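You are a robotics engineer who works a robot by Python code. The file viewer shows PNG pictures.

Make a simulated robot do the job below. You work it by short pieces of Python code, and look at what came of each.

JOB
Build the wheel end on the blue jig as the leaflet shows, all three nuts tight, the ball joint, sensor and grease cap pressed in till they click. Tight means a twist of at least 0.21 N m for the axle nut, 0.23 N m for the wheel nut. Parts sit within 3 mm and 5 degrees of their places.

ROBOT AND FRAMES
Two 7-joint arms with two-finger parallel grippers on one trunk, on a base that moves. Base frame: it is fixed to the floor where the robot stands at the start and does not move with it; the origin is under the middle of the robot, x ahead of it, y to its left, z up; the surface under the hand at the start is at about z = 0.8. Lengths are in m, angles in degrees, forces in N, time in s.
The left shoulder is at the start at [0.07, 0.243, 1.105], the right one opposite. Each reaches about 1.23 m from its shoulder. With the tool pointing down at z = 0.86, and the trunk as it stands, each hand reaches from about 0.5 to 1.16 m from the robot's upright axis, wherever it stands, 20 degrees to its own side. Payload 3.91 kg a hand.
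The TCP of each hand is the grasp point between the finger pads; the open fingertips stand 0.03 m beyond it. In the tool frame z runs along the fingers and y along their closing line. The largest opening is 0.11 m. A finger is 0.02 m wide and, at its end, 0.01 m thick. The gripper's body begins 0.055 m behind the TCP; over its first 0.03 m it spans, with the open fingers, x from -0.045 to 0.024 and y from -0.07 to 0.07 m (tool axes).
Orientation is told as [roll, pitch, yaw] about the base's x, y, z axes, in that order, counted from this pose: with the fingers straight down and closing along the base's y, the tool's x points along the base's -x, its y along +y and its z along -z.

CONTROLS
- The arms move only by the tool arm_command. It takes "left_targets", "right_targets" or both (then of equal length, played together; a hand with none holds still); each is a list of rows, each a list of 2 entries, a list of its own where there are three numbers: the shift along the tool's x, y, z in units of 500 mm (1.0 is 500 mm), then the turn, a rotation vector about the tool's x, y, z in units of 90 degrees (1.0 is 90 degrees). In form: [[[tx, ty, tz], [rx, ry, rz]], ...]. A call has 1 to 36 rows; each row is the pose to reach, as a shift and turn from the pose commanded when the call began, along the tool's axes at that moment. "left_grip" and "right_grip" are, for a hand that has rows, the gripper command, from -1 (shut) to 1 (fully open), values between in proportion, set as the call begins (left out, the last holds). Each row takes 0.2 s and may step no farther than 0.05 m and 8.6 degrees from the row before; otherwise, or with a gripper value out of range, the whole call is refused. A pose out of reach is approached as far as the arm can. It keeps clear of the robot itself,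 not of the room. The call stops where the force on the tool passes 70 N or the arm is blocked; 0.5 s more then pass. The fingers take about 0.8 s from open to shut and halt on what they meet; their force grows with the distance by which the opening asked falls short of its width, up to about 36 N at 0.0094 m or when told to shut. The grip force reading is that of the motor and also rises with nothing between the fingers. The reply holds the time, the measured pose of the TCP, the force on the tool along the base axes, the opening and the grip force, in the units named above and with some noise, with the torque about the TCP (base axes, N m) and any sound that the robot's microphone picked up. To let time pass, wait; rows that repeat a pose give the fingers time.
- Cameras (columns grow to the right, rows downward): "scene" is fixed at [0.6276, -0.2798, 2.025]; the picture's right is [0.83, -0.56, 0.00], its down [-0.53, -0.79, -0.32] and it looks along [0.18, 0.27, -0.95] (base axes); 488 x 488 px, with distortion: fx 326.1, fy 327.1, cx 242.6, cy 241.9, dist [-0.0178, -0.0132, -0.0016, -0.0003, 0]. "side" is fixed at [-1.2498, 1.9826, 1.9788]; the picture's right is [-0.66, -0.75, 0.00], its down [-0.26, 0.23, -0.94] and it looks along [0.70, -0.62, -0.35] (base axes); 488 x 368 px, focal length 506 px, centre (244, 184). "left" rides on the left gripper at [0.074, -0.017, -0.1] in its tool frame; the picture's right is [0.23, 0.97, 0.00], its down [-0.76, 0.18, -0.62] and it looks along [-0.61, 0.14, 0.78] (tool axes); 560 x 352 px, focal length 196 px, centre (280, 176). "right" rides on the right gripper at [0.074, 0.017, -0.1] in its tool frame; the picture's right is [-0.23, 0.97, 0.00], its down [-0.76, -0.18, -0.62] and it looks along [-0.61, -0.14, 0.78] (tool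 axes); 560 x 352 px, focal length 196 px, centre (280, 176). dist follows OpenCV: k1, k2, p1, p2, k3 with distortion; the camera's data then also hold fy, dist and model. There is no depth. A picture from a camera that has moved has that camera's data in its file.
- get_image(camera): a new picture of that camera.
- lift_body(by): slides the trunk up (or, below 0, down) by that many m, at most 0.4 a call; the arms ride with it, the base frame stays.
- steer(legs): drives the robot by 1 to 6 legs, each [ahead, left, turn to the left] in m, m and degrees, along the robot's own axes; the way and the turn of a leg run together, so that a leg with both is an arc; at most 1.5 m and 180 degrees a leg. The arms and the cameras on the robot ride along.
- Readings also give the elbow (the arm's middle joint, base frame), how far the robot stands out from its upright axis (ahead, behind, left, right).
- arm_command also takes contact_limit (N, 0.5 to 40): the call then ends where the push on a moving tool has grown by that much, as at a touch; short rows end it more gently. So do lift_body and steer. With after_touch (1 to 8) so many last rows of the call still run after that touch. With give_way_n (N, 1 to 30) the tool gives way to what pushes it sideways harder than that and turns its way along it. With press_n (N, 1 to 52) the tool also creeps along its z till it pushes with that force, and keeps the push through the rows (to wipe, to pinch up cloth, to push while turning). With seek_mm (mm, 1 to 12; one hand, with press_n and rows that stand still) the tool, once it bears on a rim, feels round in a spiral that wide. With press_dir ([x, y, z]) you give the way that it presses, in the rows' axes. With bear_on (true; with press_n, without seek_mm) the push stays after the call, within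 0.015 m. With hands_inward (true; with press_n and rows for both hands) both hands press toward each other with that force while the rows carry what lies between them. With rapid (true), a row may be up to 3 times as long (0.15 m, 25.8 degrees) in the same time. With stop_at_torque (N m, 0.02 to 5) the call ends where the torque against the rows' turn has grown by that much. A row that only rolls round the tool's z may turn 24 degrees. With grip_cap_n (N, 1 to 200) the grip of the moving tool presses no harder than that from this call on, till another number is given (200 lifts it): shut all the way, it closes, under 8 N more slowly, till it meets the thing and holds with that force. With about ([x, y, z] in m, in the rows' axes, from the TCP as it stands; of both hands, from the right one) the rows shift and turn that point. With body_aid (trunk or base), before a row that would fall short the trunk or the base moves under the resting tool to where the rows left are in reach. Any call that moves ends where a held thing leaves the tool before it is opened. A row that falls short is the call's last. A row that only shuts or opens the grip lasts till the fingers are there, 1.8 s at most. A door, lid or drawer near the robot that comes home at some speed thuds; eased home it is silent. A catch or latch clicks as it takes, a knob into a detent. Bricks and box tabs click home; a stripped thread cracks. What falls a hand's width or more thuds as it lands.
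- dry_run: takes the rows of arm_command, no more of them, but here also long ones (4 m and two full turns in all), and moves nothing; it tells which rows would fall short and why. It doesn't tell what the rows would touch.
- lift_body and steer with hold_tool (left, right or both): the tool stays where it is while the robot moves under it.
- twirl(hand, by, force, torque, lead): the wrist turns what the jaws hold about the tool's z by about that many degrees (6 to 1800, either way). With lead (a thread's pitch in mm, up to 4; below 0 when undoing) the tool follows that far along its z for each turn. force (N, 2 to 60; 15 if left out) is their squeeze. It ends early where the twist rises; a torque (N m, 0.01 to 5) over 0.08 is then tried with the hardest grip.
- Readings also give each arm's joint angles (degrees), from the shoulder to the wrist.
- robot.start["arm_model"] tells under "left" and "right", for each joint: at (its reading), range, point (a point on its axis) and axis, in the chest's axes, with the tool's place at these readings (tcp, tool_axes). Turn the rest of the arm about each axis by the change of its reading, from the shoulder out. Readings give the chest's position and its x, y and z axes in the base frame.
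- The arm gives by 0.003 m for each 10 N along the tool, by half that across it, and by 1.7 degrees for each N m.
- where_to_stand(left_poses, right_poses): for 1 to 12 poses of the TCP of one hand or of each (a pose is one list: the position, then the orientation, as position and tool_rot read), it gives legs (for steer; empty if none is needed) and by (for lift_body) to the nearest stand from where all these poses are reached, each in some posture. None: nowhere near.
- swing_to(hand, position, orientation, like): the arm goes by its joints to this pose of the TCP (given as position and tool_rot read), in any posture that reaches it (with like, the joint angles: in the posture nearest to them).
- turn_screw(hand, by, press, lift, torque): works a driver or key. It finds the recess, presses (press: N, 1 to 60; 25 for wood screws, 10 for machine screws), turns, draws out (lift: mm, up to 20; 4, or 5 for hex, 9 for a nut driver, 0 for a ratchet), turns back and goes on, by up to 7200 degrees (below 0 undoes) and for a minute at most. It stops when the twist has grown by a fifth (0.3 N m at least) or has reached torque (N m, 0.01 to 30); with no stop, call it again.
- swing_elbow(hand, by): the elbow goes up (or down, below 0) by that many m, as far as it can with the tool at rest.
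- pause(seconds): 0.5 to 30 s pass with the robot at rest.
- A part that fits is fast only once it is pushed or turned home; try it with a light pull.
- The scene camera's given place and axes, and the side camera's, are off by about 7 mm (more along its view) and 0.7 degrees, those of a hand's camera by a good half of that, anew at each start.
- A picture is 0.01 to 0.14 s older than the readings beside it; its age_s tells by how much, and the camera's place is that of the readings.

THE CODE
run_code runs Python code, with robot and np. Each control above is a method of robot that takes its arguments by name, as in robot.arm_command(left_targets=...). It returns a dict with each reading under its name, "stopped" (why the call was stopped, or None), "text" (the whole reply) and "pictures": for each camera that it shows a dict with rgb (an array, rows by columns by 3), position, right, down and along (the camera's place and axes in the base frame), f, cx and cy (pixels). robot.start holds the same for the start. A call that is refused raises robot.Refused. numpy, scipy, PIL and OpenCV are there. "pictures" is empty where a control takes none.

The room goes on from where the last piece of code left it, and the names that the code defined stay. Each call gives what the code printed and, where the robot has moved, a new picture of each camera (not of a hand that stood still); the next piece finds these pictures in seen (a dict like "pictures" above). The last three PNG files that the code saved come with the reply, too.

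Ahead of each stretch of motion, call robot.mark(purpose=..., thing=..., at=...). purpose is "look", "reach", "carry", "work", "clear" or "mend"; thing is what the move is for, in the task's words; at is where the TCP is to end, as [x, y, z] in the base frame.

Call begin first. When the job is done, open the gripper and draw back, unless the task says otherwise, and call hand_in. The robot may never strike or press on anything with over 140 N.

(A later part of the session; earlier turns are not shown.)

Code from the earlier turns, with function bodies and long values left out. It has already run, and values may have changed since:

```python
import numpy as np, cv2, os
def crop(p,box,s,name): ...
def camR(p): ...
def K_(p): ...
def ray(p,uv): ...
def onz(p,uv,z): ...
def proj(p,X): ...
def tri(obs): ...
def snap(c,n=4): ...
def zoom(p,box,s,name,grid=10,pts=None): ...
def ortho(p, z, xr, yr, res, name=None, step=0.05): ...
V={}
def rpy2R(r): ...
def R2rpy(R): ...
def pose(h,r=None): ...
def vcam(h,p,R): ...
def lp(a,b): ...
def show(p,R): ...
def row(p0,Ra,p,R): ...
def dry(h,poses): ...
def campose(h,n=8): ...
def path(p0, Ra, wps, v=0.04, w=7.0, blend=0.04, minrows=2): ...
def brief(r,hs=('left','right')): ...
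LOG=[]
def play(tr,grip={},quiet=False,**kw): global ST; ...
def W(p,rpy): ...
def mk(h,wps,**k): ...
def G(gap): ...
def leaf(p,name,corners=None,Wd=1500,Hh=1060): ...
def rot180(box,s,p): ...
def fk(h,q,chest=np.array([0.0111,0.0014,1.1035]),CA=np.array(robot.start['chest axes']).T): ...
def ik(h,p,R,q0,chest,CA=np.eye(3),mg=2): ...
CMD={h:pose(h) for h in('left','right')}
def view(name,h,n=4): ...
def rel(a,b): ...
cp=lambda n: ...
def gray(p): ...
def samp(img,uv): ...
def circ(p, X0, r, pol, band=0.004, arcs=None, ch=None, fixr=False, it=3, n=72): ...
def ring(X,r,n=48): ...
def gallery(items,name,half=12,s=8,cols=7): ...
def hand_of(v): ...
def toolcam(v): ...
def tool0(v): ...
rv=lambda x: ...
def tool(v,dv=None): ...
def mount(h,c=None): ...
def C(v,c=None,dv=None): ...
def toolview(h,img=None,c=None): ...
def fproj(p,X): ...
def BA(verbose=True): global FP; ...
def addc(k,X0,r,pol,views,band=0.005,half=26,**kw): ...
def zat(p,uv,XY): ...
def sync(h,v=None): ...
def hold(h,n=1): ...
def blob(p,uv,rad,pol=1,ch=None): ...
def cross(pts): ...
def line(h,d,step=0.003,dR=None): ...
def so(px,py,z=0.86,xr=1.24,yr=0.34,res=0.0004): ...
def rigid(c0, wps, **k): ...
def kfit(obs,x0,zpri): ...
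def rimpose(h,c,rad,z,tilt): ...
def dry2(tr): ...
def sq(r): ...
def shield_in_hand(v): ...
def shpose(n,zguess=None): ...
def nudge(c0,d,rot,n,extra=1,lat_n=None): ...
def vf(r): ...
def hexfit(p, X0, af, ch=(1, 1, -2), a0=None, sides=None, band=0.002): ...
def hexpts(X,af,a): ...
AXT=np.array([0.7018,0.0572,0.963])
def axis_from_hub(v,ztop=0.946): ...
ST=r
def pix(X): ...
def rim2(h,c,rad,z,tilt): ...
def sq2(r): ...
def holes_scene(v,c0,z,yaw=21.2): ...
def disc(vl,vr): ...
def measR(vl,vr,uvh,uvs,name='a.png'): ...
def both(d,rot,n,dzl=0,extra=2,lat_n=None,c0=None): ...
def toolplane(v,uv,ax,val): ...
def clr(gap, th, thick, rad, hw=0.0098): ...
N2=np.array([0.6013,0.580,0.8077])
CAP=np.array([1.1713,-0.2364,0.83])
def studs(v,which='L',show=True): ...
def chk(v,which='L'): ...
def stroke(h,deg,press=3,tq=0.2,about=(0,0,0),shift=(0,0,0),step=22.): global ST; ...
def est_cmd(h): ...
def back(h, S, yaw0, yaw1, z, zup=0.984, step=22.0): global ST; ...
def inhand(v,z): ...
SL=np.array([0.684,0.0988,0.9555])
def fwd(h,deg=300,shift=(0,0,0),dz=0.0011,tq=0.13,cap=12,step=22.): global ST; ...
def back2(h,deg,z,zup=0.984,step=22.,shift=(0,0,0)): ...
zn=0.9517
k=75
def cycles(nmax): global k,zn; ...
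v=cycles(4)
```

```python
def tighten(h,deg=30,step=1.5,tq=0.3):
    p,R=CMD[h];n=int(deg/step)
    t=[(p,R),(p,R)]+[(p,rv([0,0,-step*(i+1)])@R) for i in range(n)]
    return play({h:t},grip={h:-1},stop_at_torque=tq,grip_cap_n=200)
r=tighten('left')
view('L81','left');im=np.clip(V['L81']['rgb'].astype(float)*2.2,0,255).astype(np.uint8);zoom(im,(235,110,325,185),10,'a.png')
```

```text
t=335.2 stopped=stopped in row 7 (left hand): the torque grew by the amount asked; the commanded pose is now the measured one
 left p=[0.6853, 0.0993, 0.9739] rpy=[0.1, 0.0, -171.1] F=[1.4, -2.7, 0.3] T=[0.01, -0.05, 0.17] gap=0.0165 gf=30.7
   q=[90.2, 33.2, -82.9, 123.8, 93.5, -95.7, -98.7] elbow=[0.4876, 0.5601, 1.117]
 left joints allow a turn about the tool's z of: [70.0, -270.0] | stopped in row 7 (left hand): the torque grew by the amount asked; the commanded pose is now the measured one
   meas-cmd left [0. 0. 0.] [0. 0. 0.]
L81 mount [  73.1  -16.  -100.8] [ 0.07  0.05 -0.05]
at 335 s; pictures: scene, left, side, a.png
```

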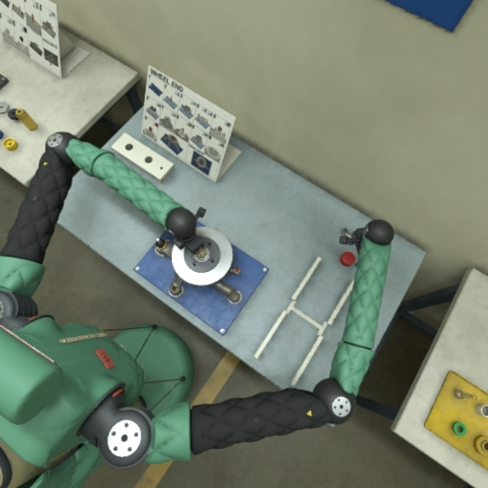

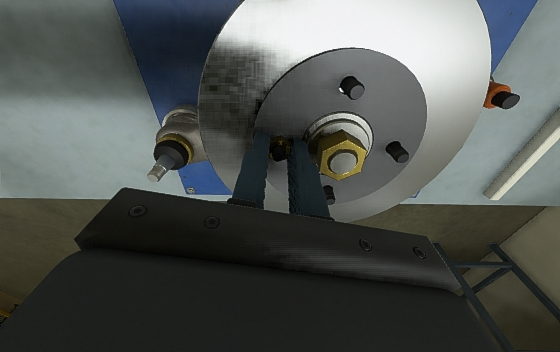

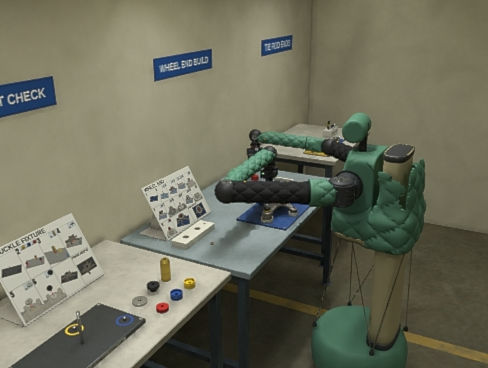

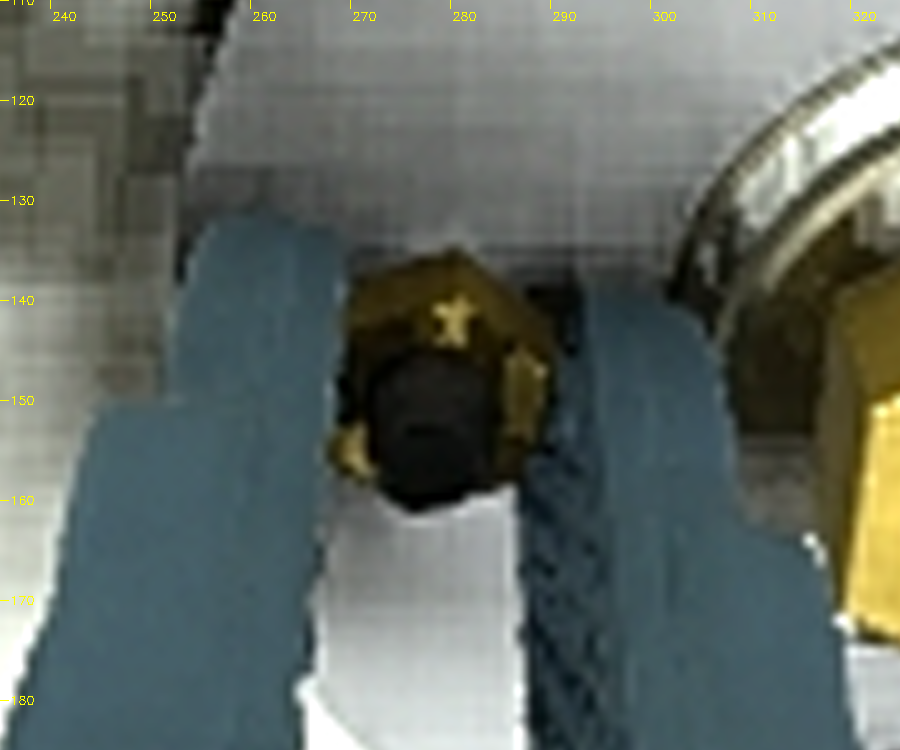

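```python
def more(h,deg):
    p,R=CMD[h]
    t=[(p,rv([0,0,-deg/2])@R)]+[(p,rv([0,0,-deg])@R)]*3
    return play({h:t})
r=more('left',3)
```

```text
t=336.1 stopped=None
 left p=[0.6853, 0.0994, 0.9739] rpy=[0.1, 0.0, -173.5] F=[1.8, -2.8, 1.6] T=[-0.15, -0.02, 0.36] gap=0.0165 gf=31.2
   q=[90.1, 33.2, -82.7, 123.8, 93.5, -95.7, -101.3] elbow=[0.4859, 0.5615, 1.1144]
 left joints allow a turn about the tool's z of: [60.0, -270.0]
   meas-cmd left [0.  0.1 0. ] [ 0.  -0.   0.6]
at 336 s; pictures: scene, side
```

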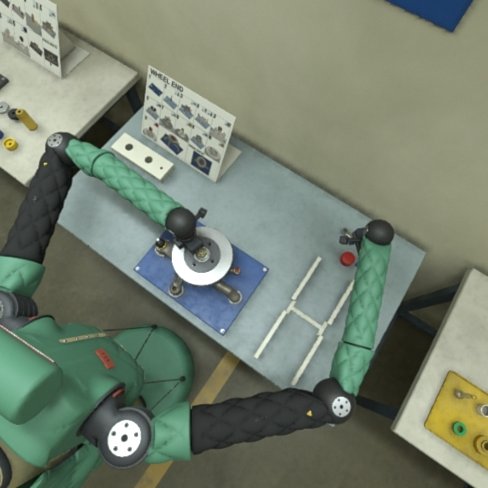

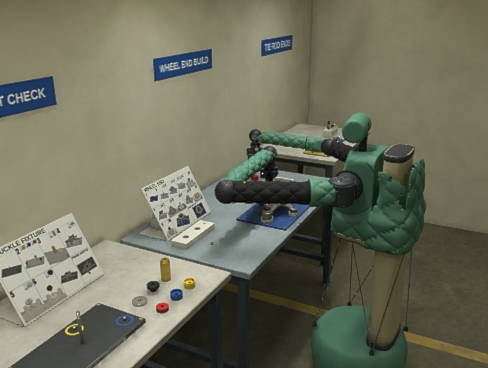

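```python
p,R=CMD['left']
robot.mark(purpose='clear',thing='wheel nut',at=[0.685,0.099,1.01])
r=play({'left':[(p,R),(p+[0,0,0.012],R),(p+[0,0,0.036],R)]},grip={'left':G(0.020)})
view('L82','left');sync('left','L82')
robot.mark(purpose='reach',thing='wheel nut',at=[0.6013,0.580,0.8325])
t=mk('left',[W((0.655,0.27,1.015),(0,0,-133)),W((*N2[:2],0.92),(0,0,-60)),W((*N2[:2],0.862),(0,0,-60))],v=0.04,blend=0.04)
print(len(t),dry2({'left':t}))
r=play({'left':t},grip={'left':G(0.036)})
view('L83','left');view('S83','scene',8)
c=C('L83');print(tool('L83')[0])
h=hexfit(c,N2,0.016,ch=(2,1,-1.5));print(h)
f=circ(c,N2,0.005,-1,0.0015,ch=(2,1,-1.5));print(f['X'],f['r'])
uv=proj(c,N2)[0];zoom(V['L83'],(int(uv[0])-40,int(uv[1])-30,int(uv[0])+40,int(uv[1])+30),8,'a.png',pts=proj(c,f['E']))
im=np.clip(V['L82']['rgb'].astype(float)*1.8,0,255).astype(np.uint8);zoom(im,(235,85,325,165),10,'b.png',pts=proj(C('L82'),np.vstack([ring(np.r_[0.685,0.0987,0.9477],0.0053),ring(np.r_[0.685,0.0987,0.9555],0.0042)])))
```

```text
t=337.4 stopped=None
 left p=[0.6842, 0.1005, 1.0093] rpy=[0.1, 0.1, -174.1] F=[0.0, -0.8, -0.6] T=[-0.04, 0.03, 0.02] gap=0.0206 gf=0.0
   q=[92.1, 32.9, -80.6, 123.1, 96.7, -97.7, -101.8] elbow=[0.4892, 0.5593, 1.1349]
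 left joints allow a turn about the tool's z of: [70.0, -280.0]
   meas-cmd left [-1.1  1.2 -0.6] [ 0.01 -0.1  -0.  ]
L82 mount [ 75.2 -16.  -99.9] [-0.07 -0.15  0.09]
19 every row is in reach
t=342.2 stopped=None
 left p=[0.6024, 0.5787, 0.8632] rpy=[0.1, -0.1, -59.9] F=[0.4, -0.1, 0.1] T=[0.01, 0.0, -0.04] gap=0.0365 gf=0.1
   q=[82.0, 76.8, -86.7, 114.0, 86.1, -86.1, -41.1] elbow=[0.1108, 0.7014, 1.0891]
 left joints allow a turn about the tool's z of: [130.0, -210.0]
   meas-cmd left [ 1.1 -1.3  1.2] [-0.04 -0.14  0.1 ]
L83 mount [  73.1  -16.3 -100.6] [-0.06  0.08  0.11]
[0.6029 0.5788 0.8634]
{'X': array([0.6009, 0.5797, 0.8077]), 'af': np.float64(0.01605696422667956), 'a': np.float64(29.29219595333058), 'score': np.float64(183.38560485839844)}
[0.6011 0.5796 0.8077] 0.005532241327216876
at 342 s; pictures: scene, left, side, a.png, b.png
```

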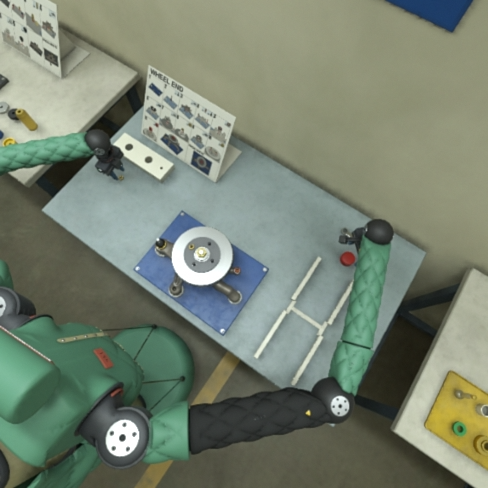

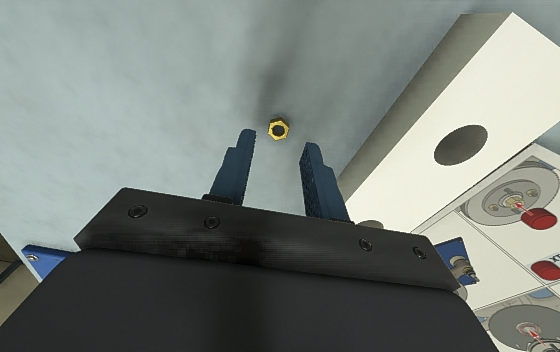

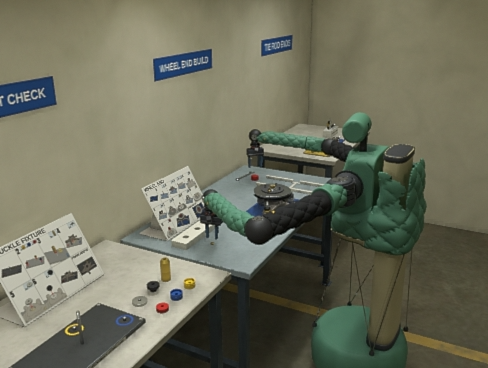

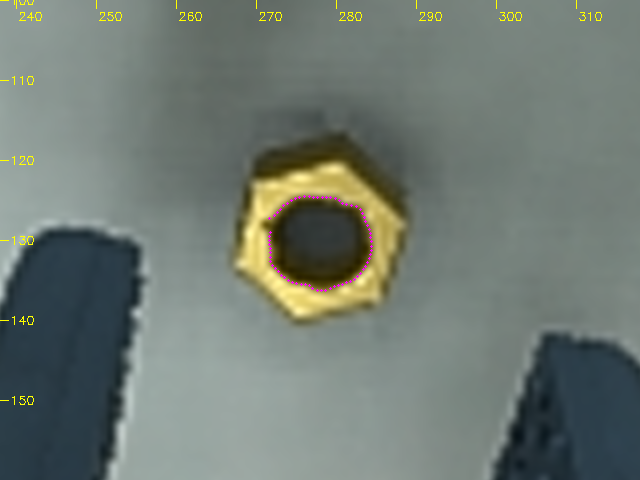

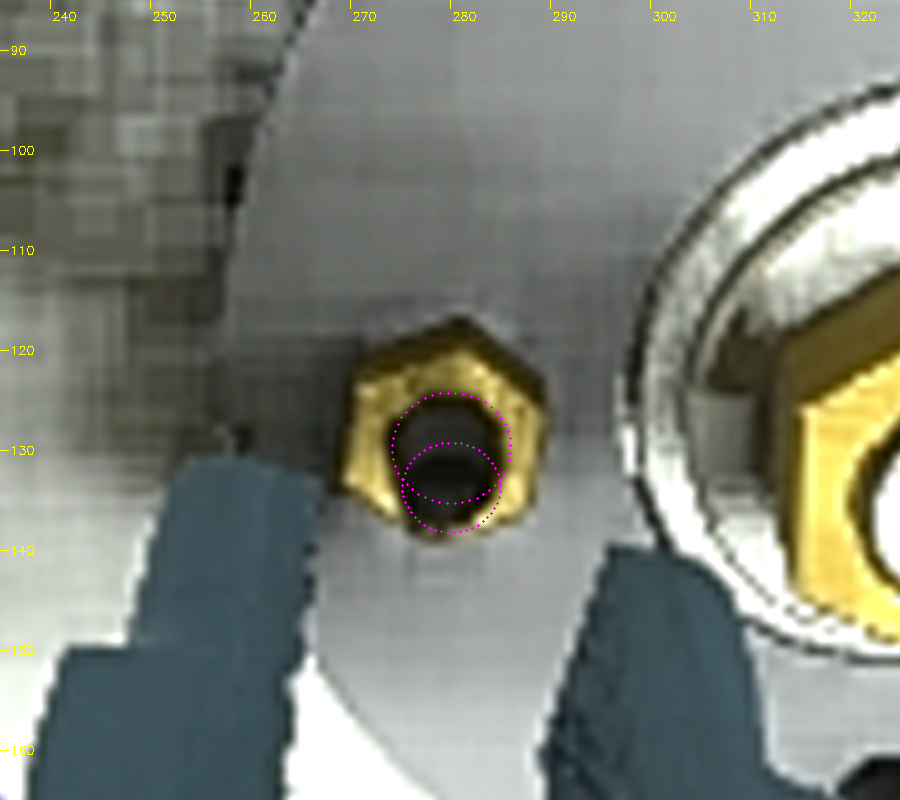

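```python
N2=np.array([0.6010,0.5796,0.8077])
sync('left','L83')
t=mk('left',[W((*N2[:2],0.8325),(0,0,-60.6))],v=0.012)
r=play({'left':t+[t[-1]]})
view('L84','left');c=C('L84');p,R=tool('L84')
f=circ(c,N2,0.0053,-1,0.0015,ch=(2,1,-1.5));e=R.T@(f['X']-p);print(p,f['X'],f['r'],'in tool',(e*1000).round(1))
if np.linalg.norm(e[:2])<0.0015 and 0.0225<e[2]<0.026:
    r=play({'left':hold('left',1)},grip={'left':-1})
    view('L85','left');c=C('L85');p,R=tool('L85')
    f=circ(c,N2,0.0053,-1,0.0015,ch=(2,1,-1.5));NW=R.T@(f['X']-p);print(f['X'],f['r'],'in tool',(NW*1000).round(1))
    if r['left_finger_gap']>0.012:
        SR=np.array([0.7176,0.0153,0.9555])
        robot.mark(purpose='carry',thing='wheel nut',at=[0.7176,0.0153,0.979])
        sync('left','L85')
        t=mk('left',[W((*N2[:2],0.90),(0,0,-58)),W((0.645,0.33,1.025),(0,0,0)),W((*SR[:2],1.025),(0,0,76)),W((*SR[:2],0.996),(0,0,76))],v=0.04,w=7.8,blend=0.04)
        d=dry2({'left':t});print(len(t),d)
        if d.startswith('every'):
            r=play({'left':t})
            view('L86','left');zoom(V['L86'],(200,40,360,200),6,'a.png')
```

```text
t=343.6 stopped=None
 left p=[0.599, 0.5805, 0.8311] rpy=[0.1, -0.2, -60.5] F=[0.8, -0.3, 0.2] T=[-0.01, 0.0, 0.0] gap=0.0365 gf=0.1
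   q=[79.5, 76.7, -87.4, 113.6, 84.5, -83.4, -41.8] elbow=[0.1127, 0.7005, 1.0843]
 left joints allow a turn about the tool's z of: [130.0, -210.0]
   meas-cmd left [-2.   0.9 -1.4] [-0.12 -0.19  0.1 ]
L84 mount [ 72.4 -16.  -99.7] [-0.04 -0.02  0.05]
[0.5998 0.5803 0.8309] [0.5997 0.5808 0.8077] 0.0054400600446217065 in tool [ 0.6  0.1 23.2]
t=344.8 stopped=None
 left p=[0.5994, 0.5805, 0.8312] rpy=[-0.2, 0.3, -60.6] F=[0.1, -0.3, 0.9] T=[0.0, -0.04, -0.02] gap=0.0158 gf=35.9
   q=[79.6, 76.5, -87.4, 113.4, 84.4, -84.0, -41.7] elbow=[0.1117, 0.7009, 1.085]
 left joints allow a turn about the tool's z of: [130.0, -210.0]
   meas-cmd left [-1.6  0.9 -1.3] [0.16 0.32 0.  ]
L85 mount [  73.   -16.5 -101. ] [ 0.05 -0.14 -0.08]
[0.5995 0.5801 0.8077] 0.005541605463422267 in tool [-0.1 -0.4 24. ]
21 every row is in reach
t=350.1 stopped=None
 left p=[0.7167, 0.0139, 0.998] rpy=[-0.4, -0.1, 75.8] F=[0.0, 0.5, -0.3] T=[0.01, -0.02, 0.02] gap=0.0158 gf=36.2
   q=[97.1, 23.2, -87.8, 117.6, 97.1, -91.2, 152.0] elbow=[0.5488, 0.4904, 1.1782]
 left joints allow a turn about the tool's z of: [320.0, -20.0]
   meas-cmd left [-0.9 -1.4  2. ] [-0.   -0.41 -0.2 ]
L86 mount [  73.   -17.9 -100.5] [ 0.09 -0.1   0.01]
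at 350 s; pictures: scene, left, side, a.png
```

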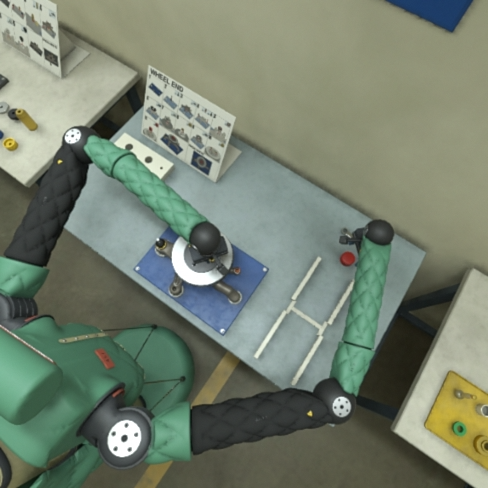

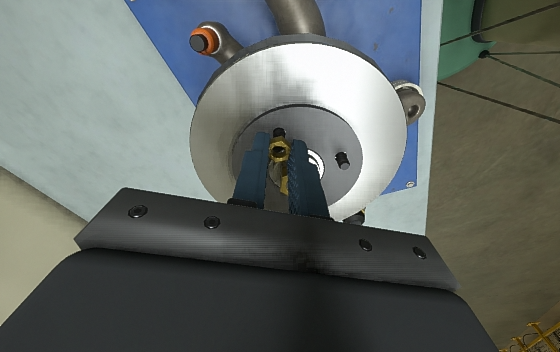

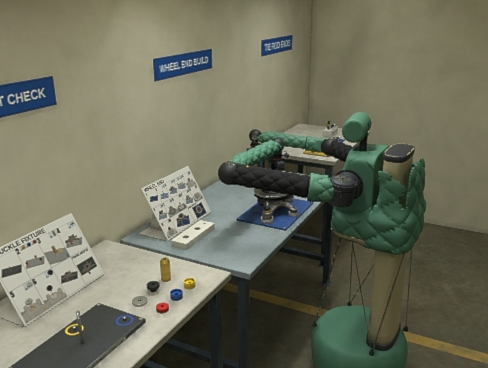

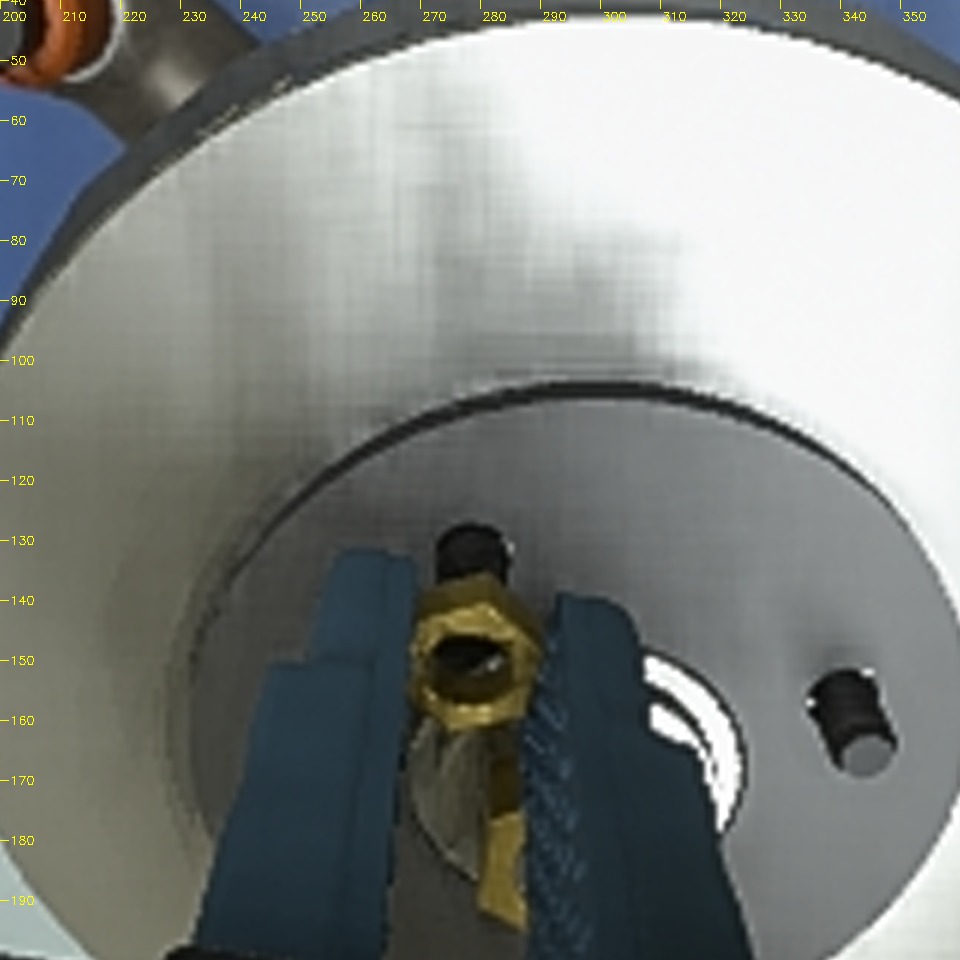

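```python
def chkR(v,name='a.png'):
    c=C(v);p,R=tool(v);Xn=p+R@NW;yaw=R2rpy(R)[2]
    fb=circ(c,np.r_[Xn[:2],0.940],0.0054,-1,0.003,arcs=[(yaw+180-75,yaw+180+75)],fixr=True)
    fn=circ(c,Xn,0.0052,-1,0.001,ch=(2,1,-1.5));hx=hexfit(c,Xn,0.0162,ch=(2,1,-1.5))
    fN=circ(c,np.r_[0.659,0.0408,0.9555],0.0042,1,0.002,n=36)
    fh=circ(c,np.r_[AXT[:2],0.940],0.0641,1,0.002,arcs=[(yaw+180-40,yaw+180+40)],fixr=True)
    print('tool',p.round(4),'nut',Xn.round(4),fn['X'].round(4),hx['X'].round(4),'base',fb['X'].round(4) if fb else None,'N',fN['X'].round(4),'-> R',(fN['X']+0.0449*np.array([np.cos(np.radians(291.3))-np.cos(np.radians(201.3)),np.sin(np.radians(291.3))-np.sin(np.radians(201.3)),0])).round(4),'hat',fh['X'].round(4))
    pts=np.vstack([ring(np.r_[Xn[:2],0.9555],0.0047),ring(np.r_[Xn[:2],0.940],0.0054),ring(Xn,0.0052)])
    im=np.clip(V[v]['rgb'].astype(float)*1.8,0,255).astype(np.uint8)
    zoom(im,(260,120,298,166),18,name,pts=proj(c,pts));return fb,Xn
fb,Xn=chkR('L86')
```

```text
tool [0.7171 0.0141 0.9983] nut [0.7178 0.0141 0.9742] [0.7177 0.0144 0.9742] [0.7175 0.0141 0.9742] base [0.718  0.0158 0.94  ] N [0.6596 0.0405 0.9555] -> R [0.7177 0.015  0.9555] hat [0.7014 0.0568 0.94  ]
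at 350 s; pictures: a.png
```

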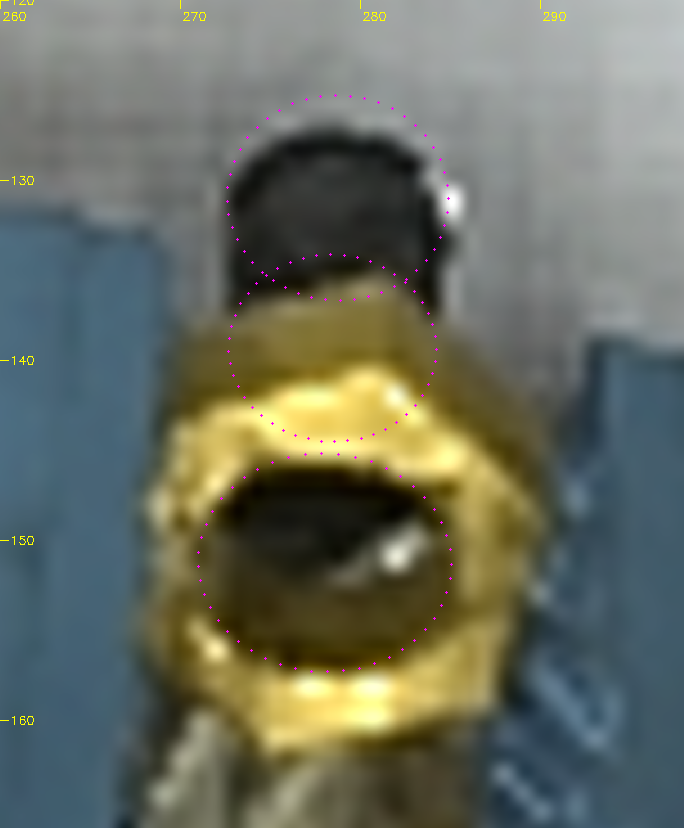

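```python
sync('left','L86');p,R=CMD['left']
d=np.array([0.0002,0.0012,0])
t=[(p+d*0.6+[0,0,-0.003],R),(p+d+[0,0,-0.006],R)]+[(p+d+[0,0,-0.006-0.0015*k_],R) for k_ in range(1,13)]
r=play({'left':t},contact_limit=4)
view('L87','left');fb,Xn=chkR('L87')
```

```text
t=353.0 stopped=stopped in row 12 (left hand): the force on the tool changed by as much as was asked; the commanded pose now lies on the row's line, as far along as the tool got
 left p=[0.7178, 0.0143, 0.9786] rpy=[-0.5, 0.0, 75.7] F=[2.4, -4.4, -2.9] T=[-0.12, -0.01, 0.03] gap=0.0158 gf=35.8
   q=[95.8, 23.4, -88.7, 117.9, 95.4, -90.4, 152.0] elbow=[0.5468, 0.4922, 1.1676]
 left joints allow a turn about the tool's z of: [320.0, -20.0] | stopped in row 12 (left hand): the force on the tool changed by as much as was asked; the commanded pose now lies on the row's line, as far along as the tool got
   meas-cmd left [0. 0. 0.] [0. 0. 0.]
L87 mount [  73.4  -17.2 -100.3] [-0.05 -0.   -0.01]
tool [0.7177 0.0143 0.9787] nut [0.7184 0.0143 0.9547] [0.7183 0.0145 0.9547] [0.718  0.0142 0.9547] base [0.7179 0.0136 0.94  ] N [0.6593 0.0413 0.9555] -> R [0.7174 0.0158 0.9555] hat [0.7018 0.056  0.94  ]
at 353 s; pictures: scene, left, side, a.png
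```

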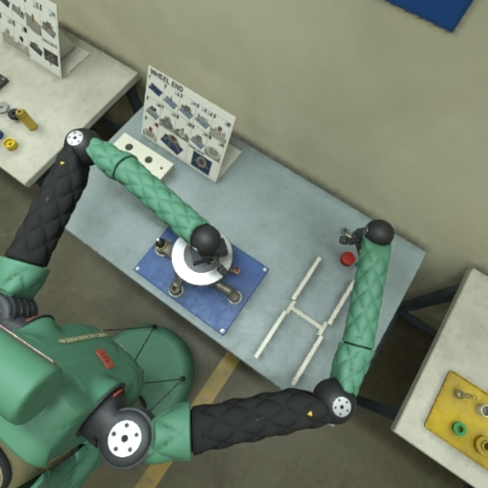

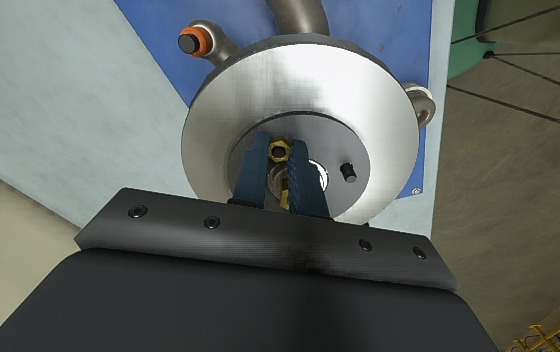

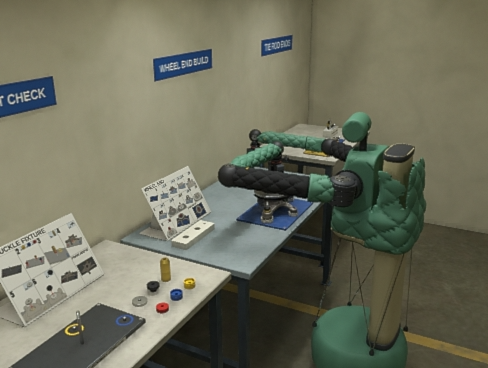

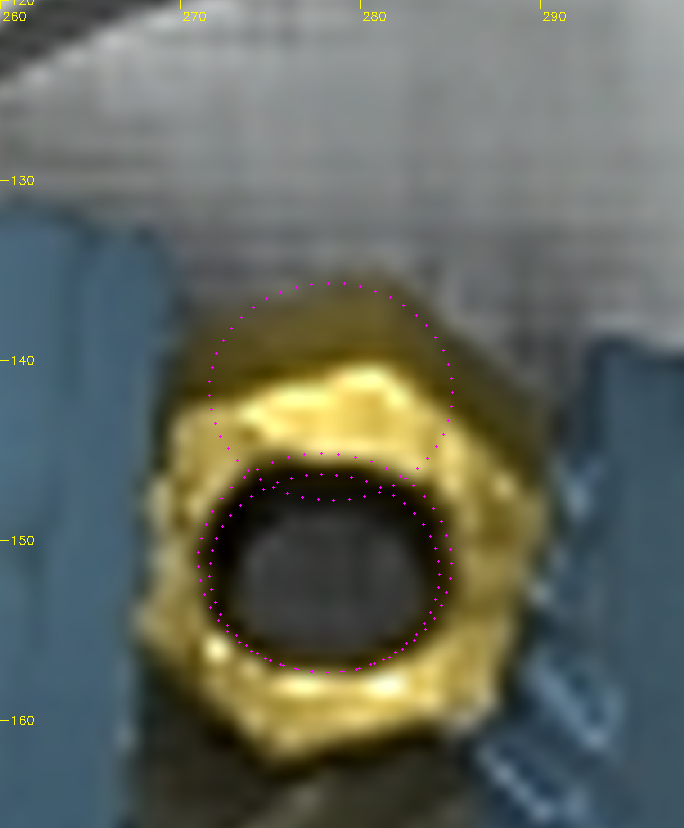

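```python
robot.mark(purpose='work',thing='wheel nut',at=[0.718,0.0145,0.974])
z0=pose('left')[0][2]
r=stroke('left',300,press=4,tq=0.2,about=(-0.0002,-0.0003,0),shift=(0.0004,-0.0007,0))
view('L88','left');print(tool('L88')[0],'sank',z0-pose('left')[0][2])
zn=tool('L88')[0][2]-0.0243;h,e=inhand('L88',zn)
zoom(V['L88'],(235,110,325,185),10,'a.png')
```

```text
t=357.3 stopped=None
 left p=[0.7176, 0.0159, 0.9774] rpy=[-0.1, 0.4, 135.8] F=[2.2, -1.7, 4.3] T=[-0.07, -0.05, 0.02] gap=0.0158 gf=36.3
   q=[87.2, 22.6, -80.1, 117.8, 91.0, -98.7, -147.6] elbow=[0.559, 0.4838, 1.0951]
 left joints allow a turn about the tool's z of: [20.0, -320.0]
L88 mount [  76.1  -15.9 -101.6] [-0.07  0.02  0.08]
[0.7181 0.0145 0.9782] sank 0.0011999999999999789
L88 tool [0.7181 0.0145 0.9782] 135.7 nut [0.7181 0.0146 0.9539] in tool [-0.3 -0.1 24.3] af 0.016 flat err -0.3 106
at 357 s; pictures: scene, left, side, a.png
```

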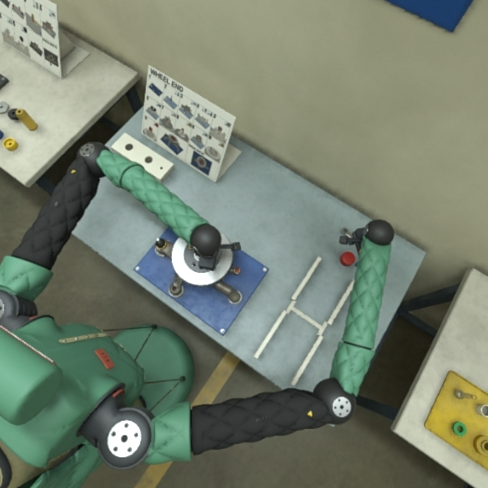

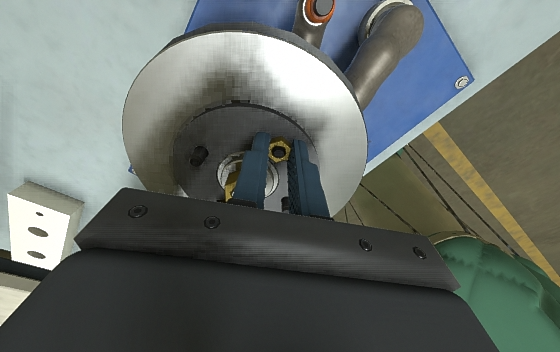

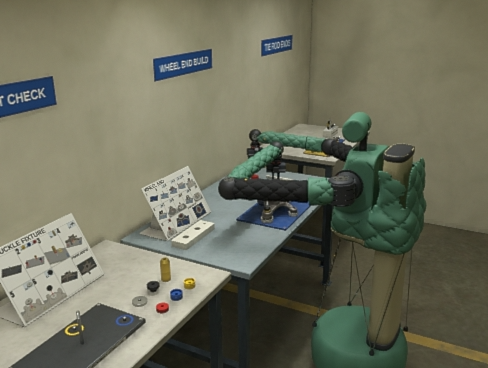

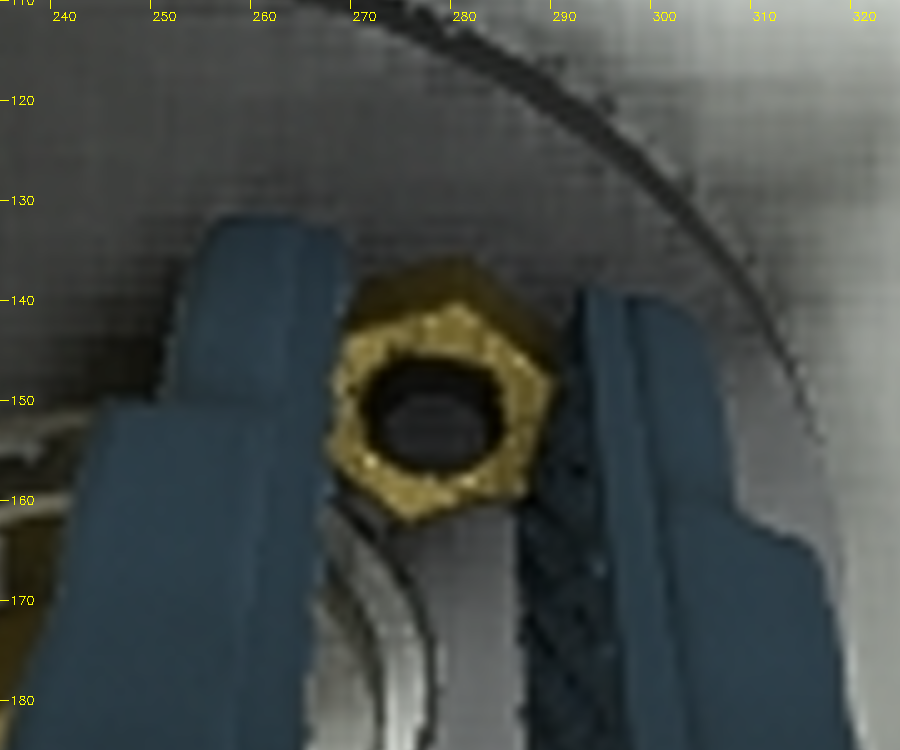

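```python
zn=0.9533;k=89
r=back('left',np.array([0.7178,0.0155]),135.8-360,75.8,0.9778)
v='L%d'%k;k+=1;view(v,'left');h,e=inhand(v,zn);d=h['X']-tool(v)[0];d[2]=0
if not r['stopped'] and abs(e)<8 and np.linalg.norm(d)<0.002:
    r=fwd('left',shift=d*0.6);zn-=0.0012
    v='L%d'%k;k+=1;view(v,'left');h,e=inhand(v,zn)
    if not r['stopped'] and abs(e)<8 and np.linalg.norm(r['left_ft_force'])<8:
        v=cycles(4)
im=np.clip(V[v]['rgb'].astype(float)*1.5,0,255).astype(np.uint8);zoom(im,(235,110,325,185),10,'a.png')
```

```text
t=363.4 stopped=None
 left p=[0.7166, 0.0135, 0.9789] rpy=[0.2, -0.1, 75.7] F=[0.6, 0.2, 0.5] T=[0.02, 0.02, 0.0] gap=0.024 gf=0.1
   q=[91.9, 22.8, -84.4, 117.4, 94.1, -94.8, 152.2] elbow=[0.5548, 0.4869, 1.1306]
 left joints allow a turn about the tool's z of: [320.0, -20.0]
   meas-cmd left [-1.2 -2.   1.1] [ 0.15  0.17 -0.1 ]
L89 mount [  73.2  -18.8 -100.3] [-0.15 -0.06 -0.02]
L89 tool [0.7172 0.0135 0.9791] 75.7 nut [0.7172 0.0155 0.9533] in tool [-1.8  0.4 25.8] af 0.0166 flat err -2.6 108
t=368.0 stopped=None
 left p=[0.7175, 0.0144, 0.9762] rpy=[-0.1, 0.2, 136.1] F=[4.4, -5.7, 0.8] T=[-0.15, -0.14, 0.03] gap=0.0166 gf=10.6
   q=[87.0, 22.6, -80.3, 117.8, 90.7, -98.5, -147.4] elbow=[0.5544, 0.4854, 1.0967]
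 left joints allow a turn about the tool's z of: [20.0, -320.0]
   meas-cmd left [-0.3 -2.3 -0.5] [-0.07 -0.21  0.3 ]
L90 mount [  75.6  -16.8 -100.5] [0.02 0.   0.08]
L90 tool [0.7182 0.0135 0.9764] 136.0 nut [0.7181 0.014  0.9521] in tool [-0.5 -0.2 24.3] af 0.0161 flat err -0.0 103
t=373.5 stopped=None
 left p=[0.7167, 0.0155, 0.9762] rpy=[0.4, -0.1, 75.9] F=[-0.2, 0.5, -0.3] T=[-0.02, 0.02, 0.0] gap=0.0237 gf=0.0
   q=[89.4, 22.8, -83.4, 117.6, 92.1, -96.1, 152.4] elbow=[0.5544, 0.4897, 1.1199]
 left joints allow a turn about the tool's z of: [320.0, -20.0]
   meas-cmd left [-1.1 -1.2 -0.4] [0.19 0.36 0.1 ]
L91 mount [  74.1  -18.3 -100.7] [-0.12 -0.09  0.06]
L91 tool [0.717  0.0151 0.9766] 75.9 nut [0.7176 0.015  0.9521] in tool [ 0.  -0.8 24.5] af 0.0167 flat err 0.2 91
t=377.9 stopped=None
 left p=[0.7179, 0.0154, 0.9757] rpy=[0.1, -0.3, 135.6] F=[-3.3, 0.7, 0.0] T=[0.0, 0.02, 0.02] gap=0.0167 gf=10.4
   q=[87.5, 22.5, -81.1, 117.6, 91.2, -98.3, -147.7] elbow=[0.5537, 0.4846, 1.1025]
 left joints allow a turn about the tool's z of: [20.0, -320.0]
   meas-cmd left [-0.2 -1.2  0.2] [ 0.14  0.28 -0.2 ]
L92 mount [ 74.3 -15.9 -99.4] [ 0.06 -0.02 -0.15]
L92 tool [0.7177 0.0145 0.9754] 135.7 nut [0.718  0.0145 0.951 ] in tool [ 0.3 -0.2 24.4] af 0.0163 flat err 0.1 97
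t=382.4 stopped=None
 left p=[0.7177, 0.0152, 0.9754] rpy=[0.2, -0.2, 75.8] F=[0.1, -0.2, 0.5] T=[0.01, -0.03, 0.0] gap=0.0236 gf=0.0
   q=[92.2, 23.0, -85.5, 117.6, 93.8, -94.0, 152.2] elbow=[0.5522, 0.4879, 1.1342]
 left joints allow a turn about the tool's z of: [320.0, -20.0]
   meas-cmd left [-0.4 -1.4 -0.1] [0.24 0.14 0.  ]
L93 mount [ 74.4 -17.5 -99.9] [ 0.01 -0.02  0.05]
L93 tool [0.7177 0.0147 0.9753] 75.8 nut [0.7176 0.0145 0.951 ] in tool [ 0.3  0.1 24.3] af 0.0166 flat err -0.3 92
t=386.8 stopped=None
 left p=[0.7175, 0.0145, 0.9737] rpy=[0.0, -0.2, 135.5] F=[1.9, -1.5, 0.4] T=[-0.03, -0.07, 0.03] gap=0.0168 gf=10.2
   q=[87.6, 22.6, -81.1, 117.6, 91.2, -98.2, -147.9] elbow=[0.5549, 0.4874, 1.0997]
 left joints allow a turn about the tool's z of: [20.0, -320.0]
   meas-cmd left [-0.5 -2.  -0.7] [ 0.14  0.14 -0.3 ]
L94 mount [ 74.1 -17.  -99.8] [ 0.02  0.01 -0.01]
L94 tool [0.7176 0.0141 0.9735] 135.5 nut [0.7181 0.0142 0.9499] in tool [ 0.4 -0.4 23.6] af 0.0161 flat err -1.1 84
t=391.0 stopped=None
 left p=[0.7171, 0.0164, 0.9726] rpy=[0.4, 0.0, 76.0] F=[-0.6, 0.2, 0.0] T=[-0.03, -0.01, -0.01] gap=0.0234 gf=0.2
   q=[93.6, 23.2, -86.9, 117.5, 94.8, -92.6, 152.2] elbow=[0.5504, 0.4901, 1.1441]
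 left joints allow a turn about the tool's z of: [320.0, -20.0]
   meas-cmd left [-0.9 -0.1 -1.9] [0.1  0.39 0.2 ]
L95 mount [  74.4  -19.3 -101.3] [-0.16 -0.19 -0.05]
L95 tool [0.7178 0.0159 0.9734] 76.0 nut [0.7181 0.0143 0.9499] in tool [ 1.5 -0.8 23.5] af 0.0166 flat err 0.3 93
t=395.1 stopped=stopped in row 15 (left hand): the torque grew by the amount asked; the commanded pose is now the measured one
 left p=[0.7162, 0.0139, 0.973] rpy=[-0.4, 0.0, -171.1] F=[0.1, -3.1, 0.3] T=[-0.06, 0.05, -0.07] gap=0.0168 gf=10.6
   q=[89.6, 22.7, -82.6, 117.6, 92.4, -96.9, -94.4] elbow=[0.5541, 0.4881, 1.1145]
 left joints allow a turn about the tool's z of: [70.0, -270.0] | stopped in row 15 (left hand): the torque grew by the amount asked; the commanded pose is now the measured one
   meas-cmd left [0. 0. 0.] [0. 0. 0.]
L96 mount [  74.6  -18.1 -100.1] [-0.01 -0.14 -0.05]
L96 tool [0.7166 0.0143 0.9731] -171.1 nut [0.7184 0.0159 0.9488] in tool [ 2.  -1.1 24.3] af 0.0177 flat err -10.5 15
END
at 395 s; pictures: scene, left, side, a.png
```

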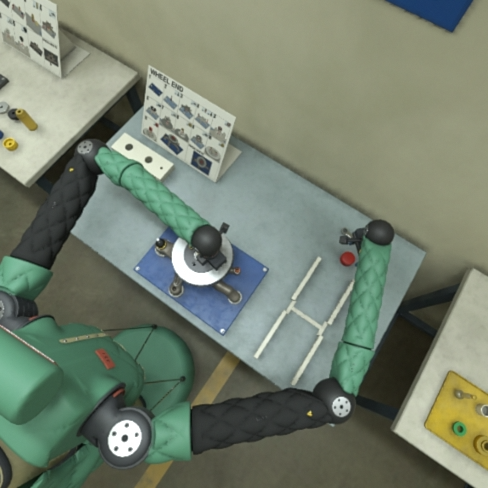

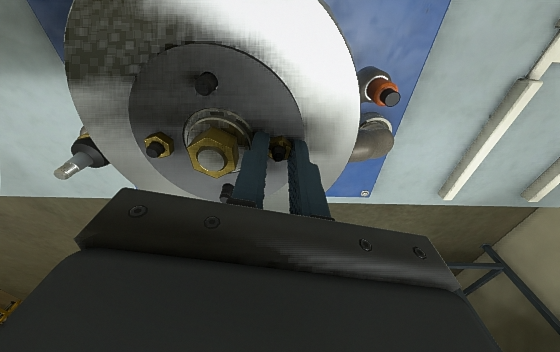

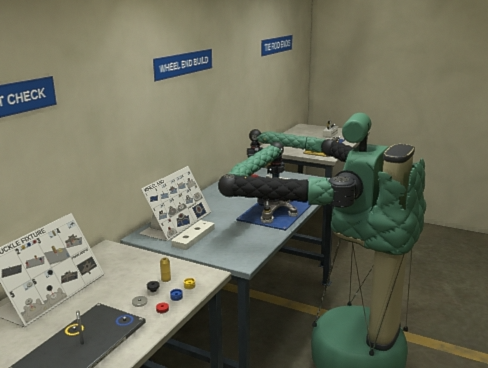

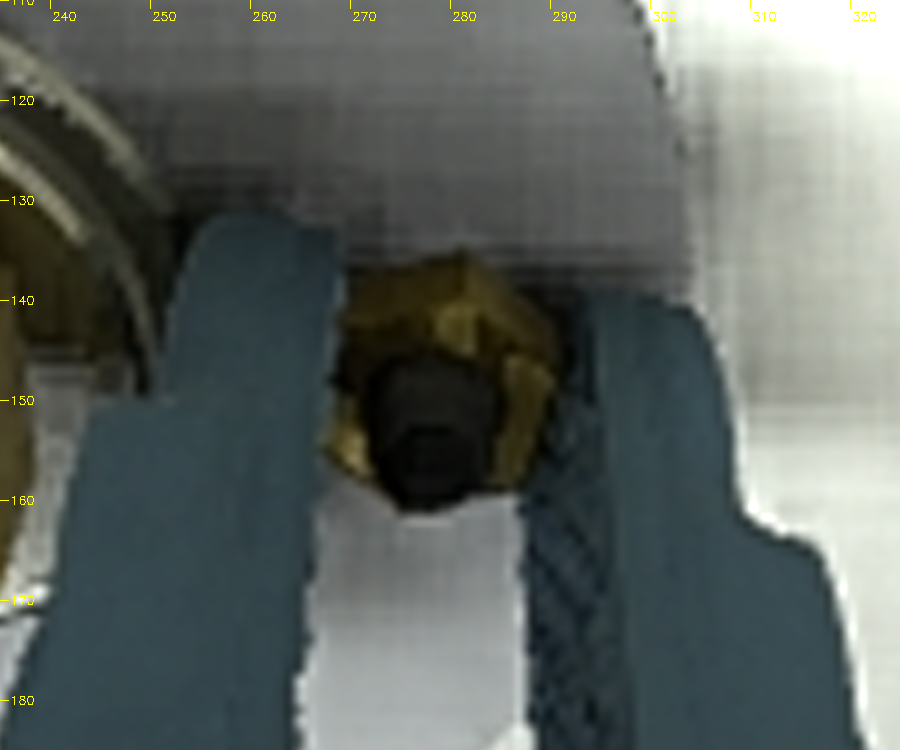

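```python
r=tighten('left',tq=0.33)
if r['left_ft_torque'][2]<0.3: r=more('left',3)
view('L97','left');im=np.clip(V['L97']['rgb'].astype(float)*1.6,0,255).astype(np.uint8);zoom(im,(235,110,325,185),10,'a.png')
```

```text
t=397.3 stopped=stopped in row 7 (left hand): the torque grew by the amount asked; the commanded pose is now the measured one
 left p=[0.7162, 0.014, 0.973] rpy=[-0.3, 0.1, -175.9] F=[0.9, -3.0, 0.5] T=[-0.14, 0.04, 0.07] gap=0.0163 gf=31.5
   q=[89.4, 22.8, -82.4, 117.7, 92.2, -96.9, -99.4] elbow=[0.5559, 0.4874, 1.1086]
 left joints allow a turn about the tool's z of: [70.0, -270.0] | stopped in row 7 (left hand): the torque grew by the amount asked; the commanded pose is now the measured one
   meas-cmd left [0. 0. 0.] [0. 0. 0.]
t=398.1 stopped=None
 left p=[0.716, 0.0139, 0.973] rpy=[-0.2, 0.1, -178.3] F=[1.0, -3.7, 2.1] T=[-0.11, -0.02, 0.37] gap=0.0164 gf=32.0
   q=[89.3, 22.7, -82.3, 117.7, 92.2, -97.0, -101.6] elbow=[0.5559, 0.4874, 1.1086]
 left joints allow a turn about the tool's z of: [60.0, -270.0]
   meas-cmd left [-0.2 -0.1  0. ] [-0.1 -0.   0.6]
L97 mount [  74.8  -17.9 -100.1] [-0.05 -0.04 -0.02]
at 398 s; pictures: scene, left, side, a.png
```

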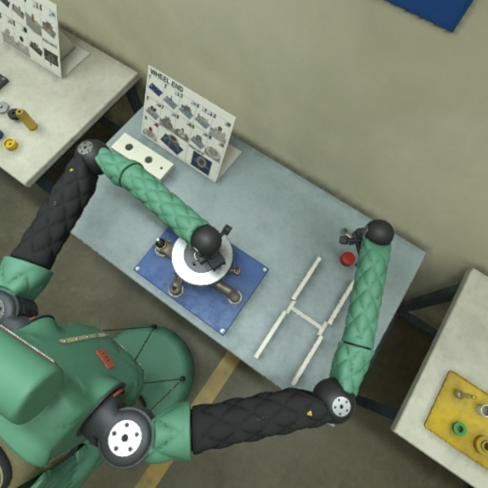

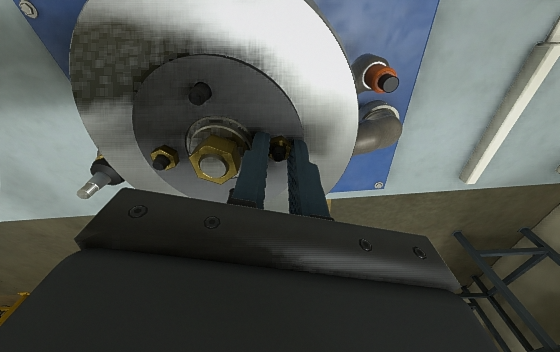

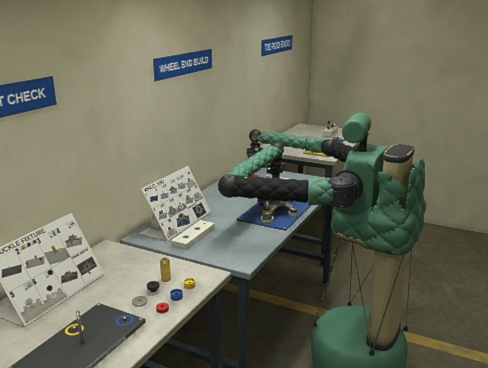

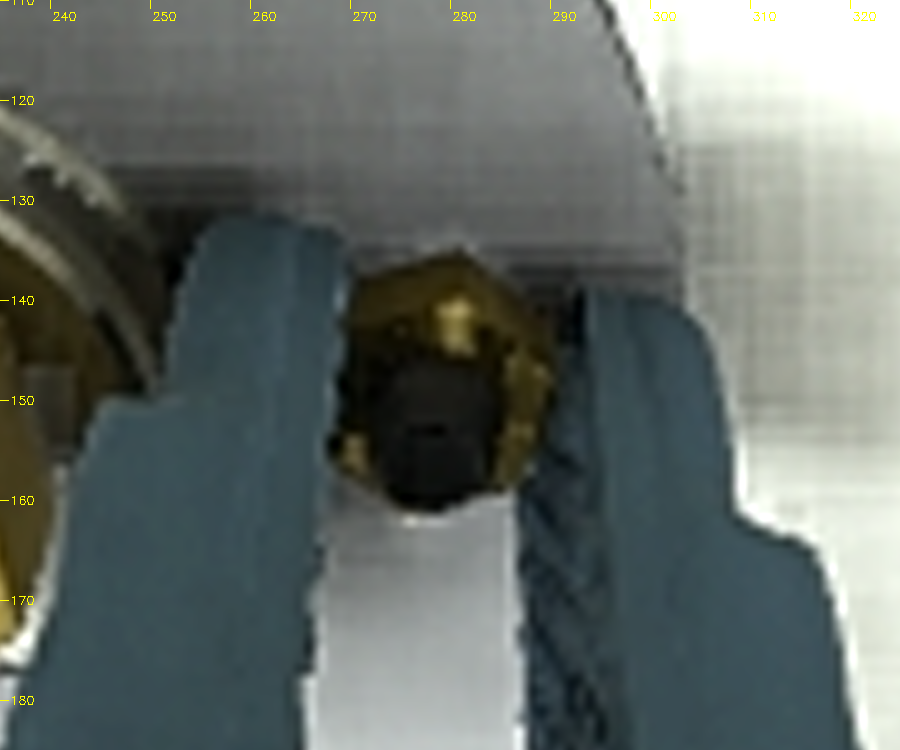

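```python
for r_ in LOG:
    if 'heard' in r_['text'] or 'sound' in r_['text']: print(r_['clock'],[l for l in r_['text'].split('\n') if 'heard' in l or 'sound' in l],r_['left_ft_force'],r_['right_ft_force'])
c=C('R66');yaw=-24
for z in(0.826,0.828,0.830):
    f=circ(c,np.r_[CAP[:2],z],0.0255,1,0.003,ch=(1,-0.5,-0.5),arcs=[(yaw-95,yaw+95)]);print(z,f['X'].round(4),round(f['r'],4),round(f['rms'],5))
f=circ(c,np.r_[CAP[:2],0.8],0.0255,1,0.003,ch=(1,-0.5,-0.5),arcs=[(yaw+180-65,yaw+180+65)],fixr=True);print('bottom',f['X'].round(4),round(f['r'],4))
p,R=CMD['left'];q=p+np.array([0.0002,-0.0007,0])
robot.mark(purpose='clear',thing='wheel nut',at=[0.60,0.33,1.06])
r=play({'left':[(q,R),(q+[0,0,0.012],R),(q+[0,0,0.04],R)]},grip={'left':G(0.0197)})
view('L98','left');sync('left','L98')
im=np.clip(V['L98']['rgb'].astype(float)*1.5,0,255).astype(np.uint8);zoom(im,(150,50,330,180),6,'a.png')
```

```text
64.5 ['heard: snap'] [-4.9, 0.8, 30.2] [-0.3, -0.5, 0.2]
82.2 ['heard: snap'] [2.5, -4.3, -2.3] [1.2, -0.1, -1.0]
0.826 [ 1.172  -0.2362  0.826 ] 0.0262 9e-05
0.828 [ 1.1714 -0.2357  0.828 ] 0.0259 8e-05
0.83 [ 1.1708 -0.2353  0.83  ] 0.0256 9e-05
bottom [ 1.1715 -0.2356  0.8   ] 0.0255
t=399.2 stopped=None
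 left p=[0.719, 0.0147, 1.0123] rpy=[-0.3, 0.1, -178.8] F=[0.8, 0.2, 0.1] T=[-0.01, 0.02, 0.01] gap=0.0193 gf=0.1
   q=[91.4, 22.4, -79.9, 116.8, 95.3, -99.0, -102.4] elbow=[0.5555, 0.486, 1.126]
 left joints allow a turn about the tool's z of: [60.0, -280.0]
   meas-cmd left [ 2.6  1.4 -0.7] [ 0.  -0.   0.1]
L98 mount [  74.3  -16.7 -100.3] [-0.05 -0.12  0.11]
at 399 s; pictures: scene, left, side, a.png
```

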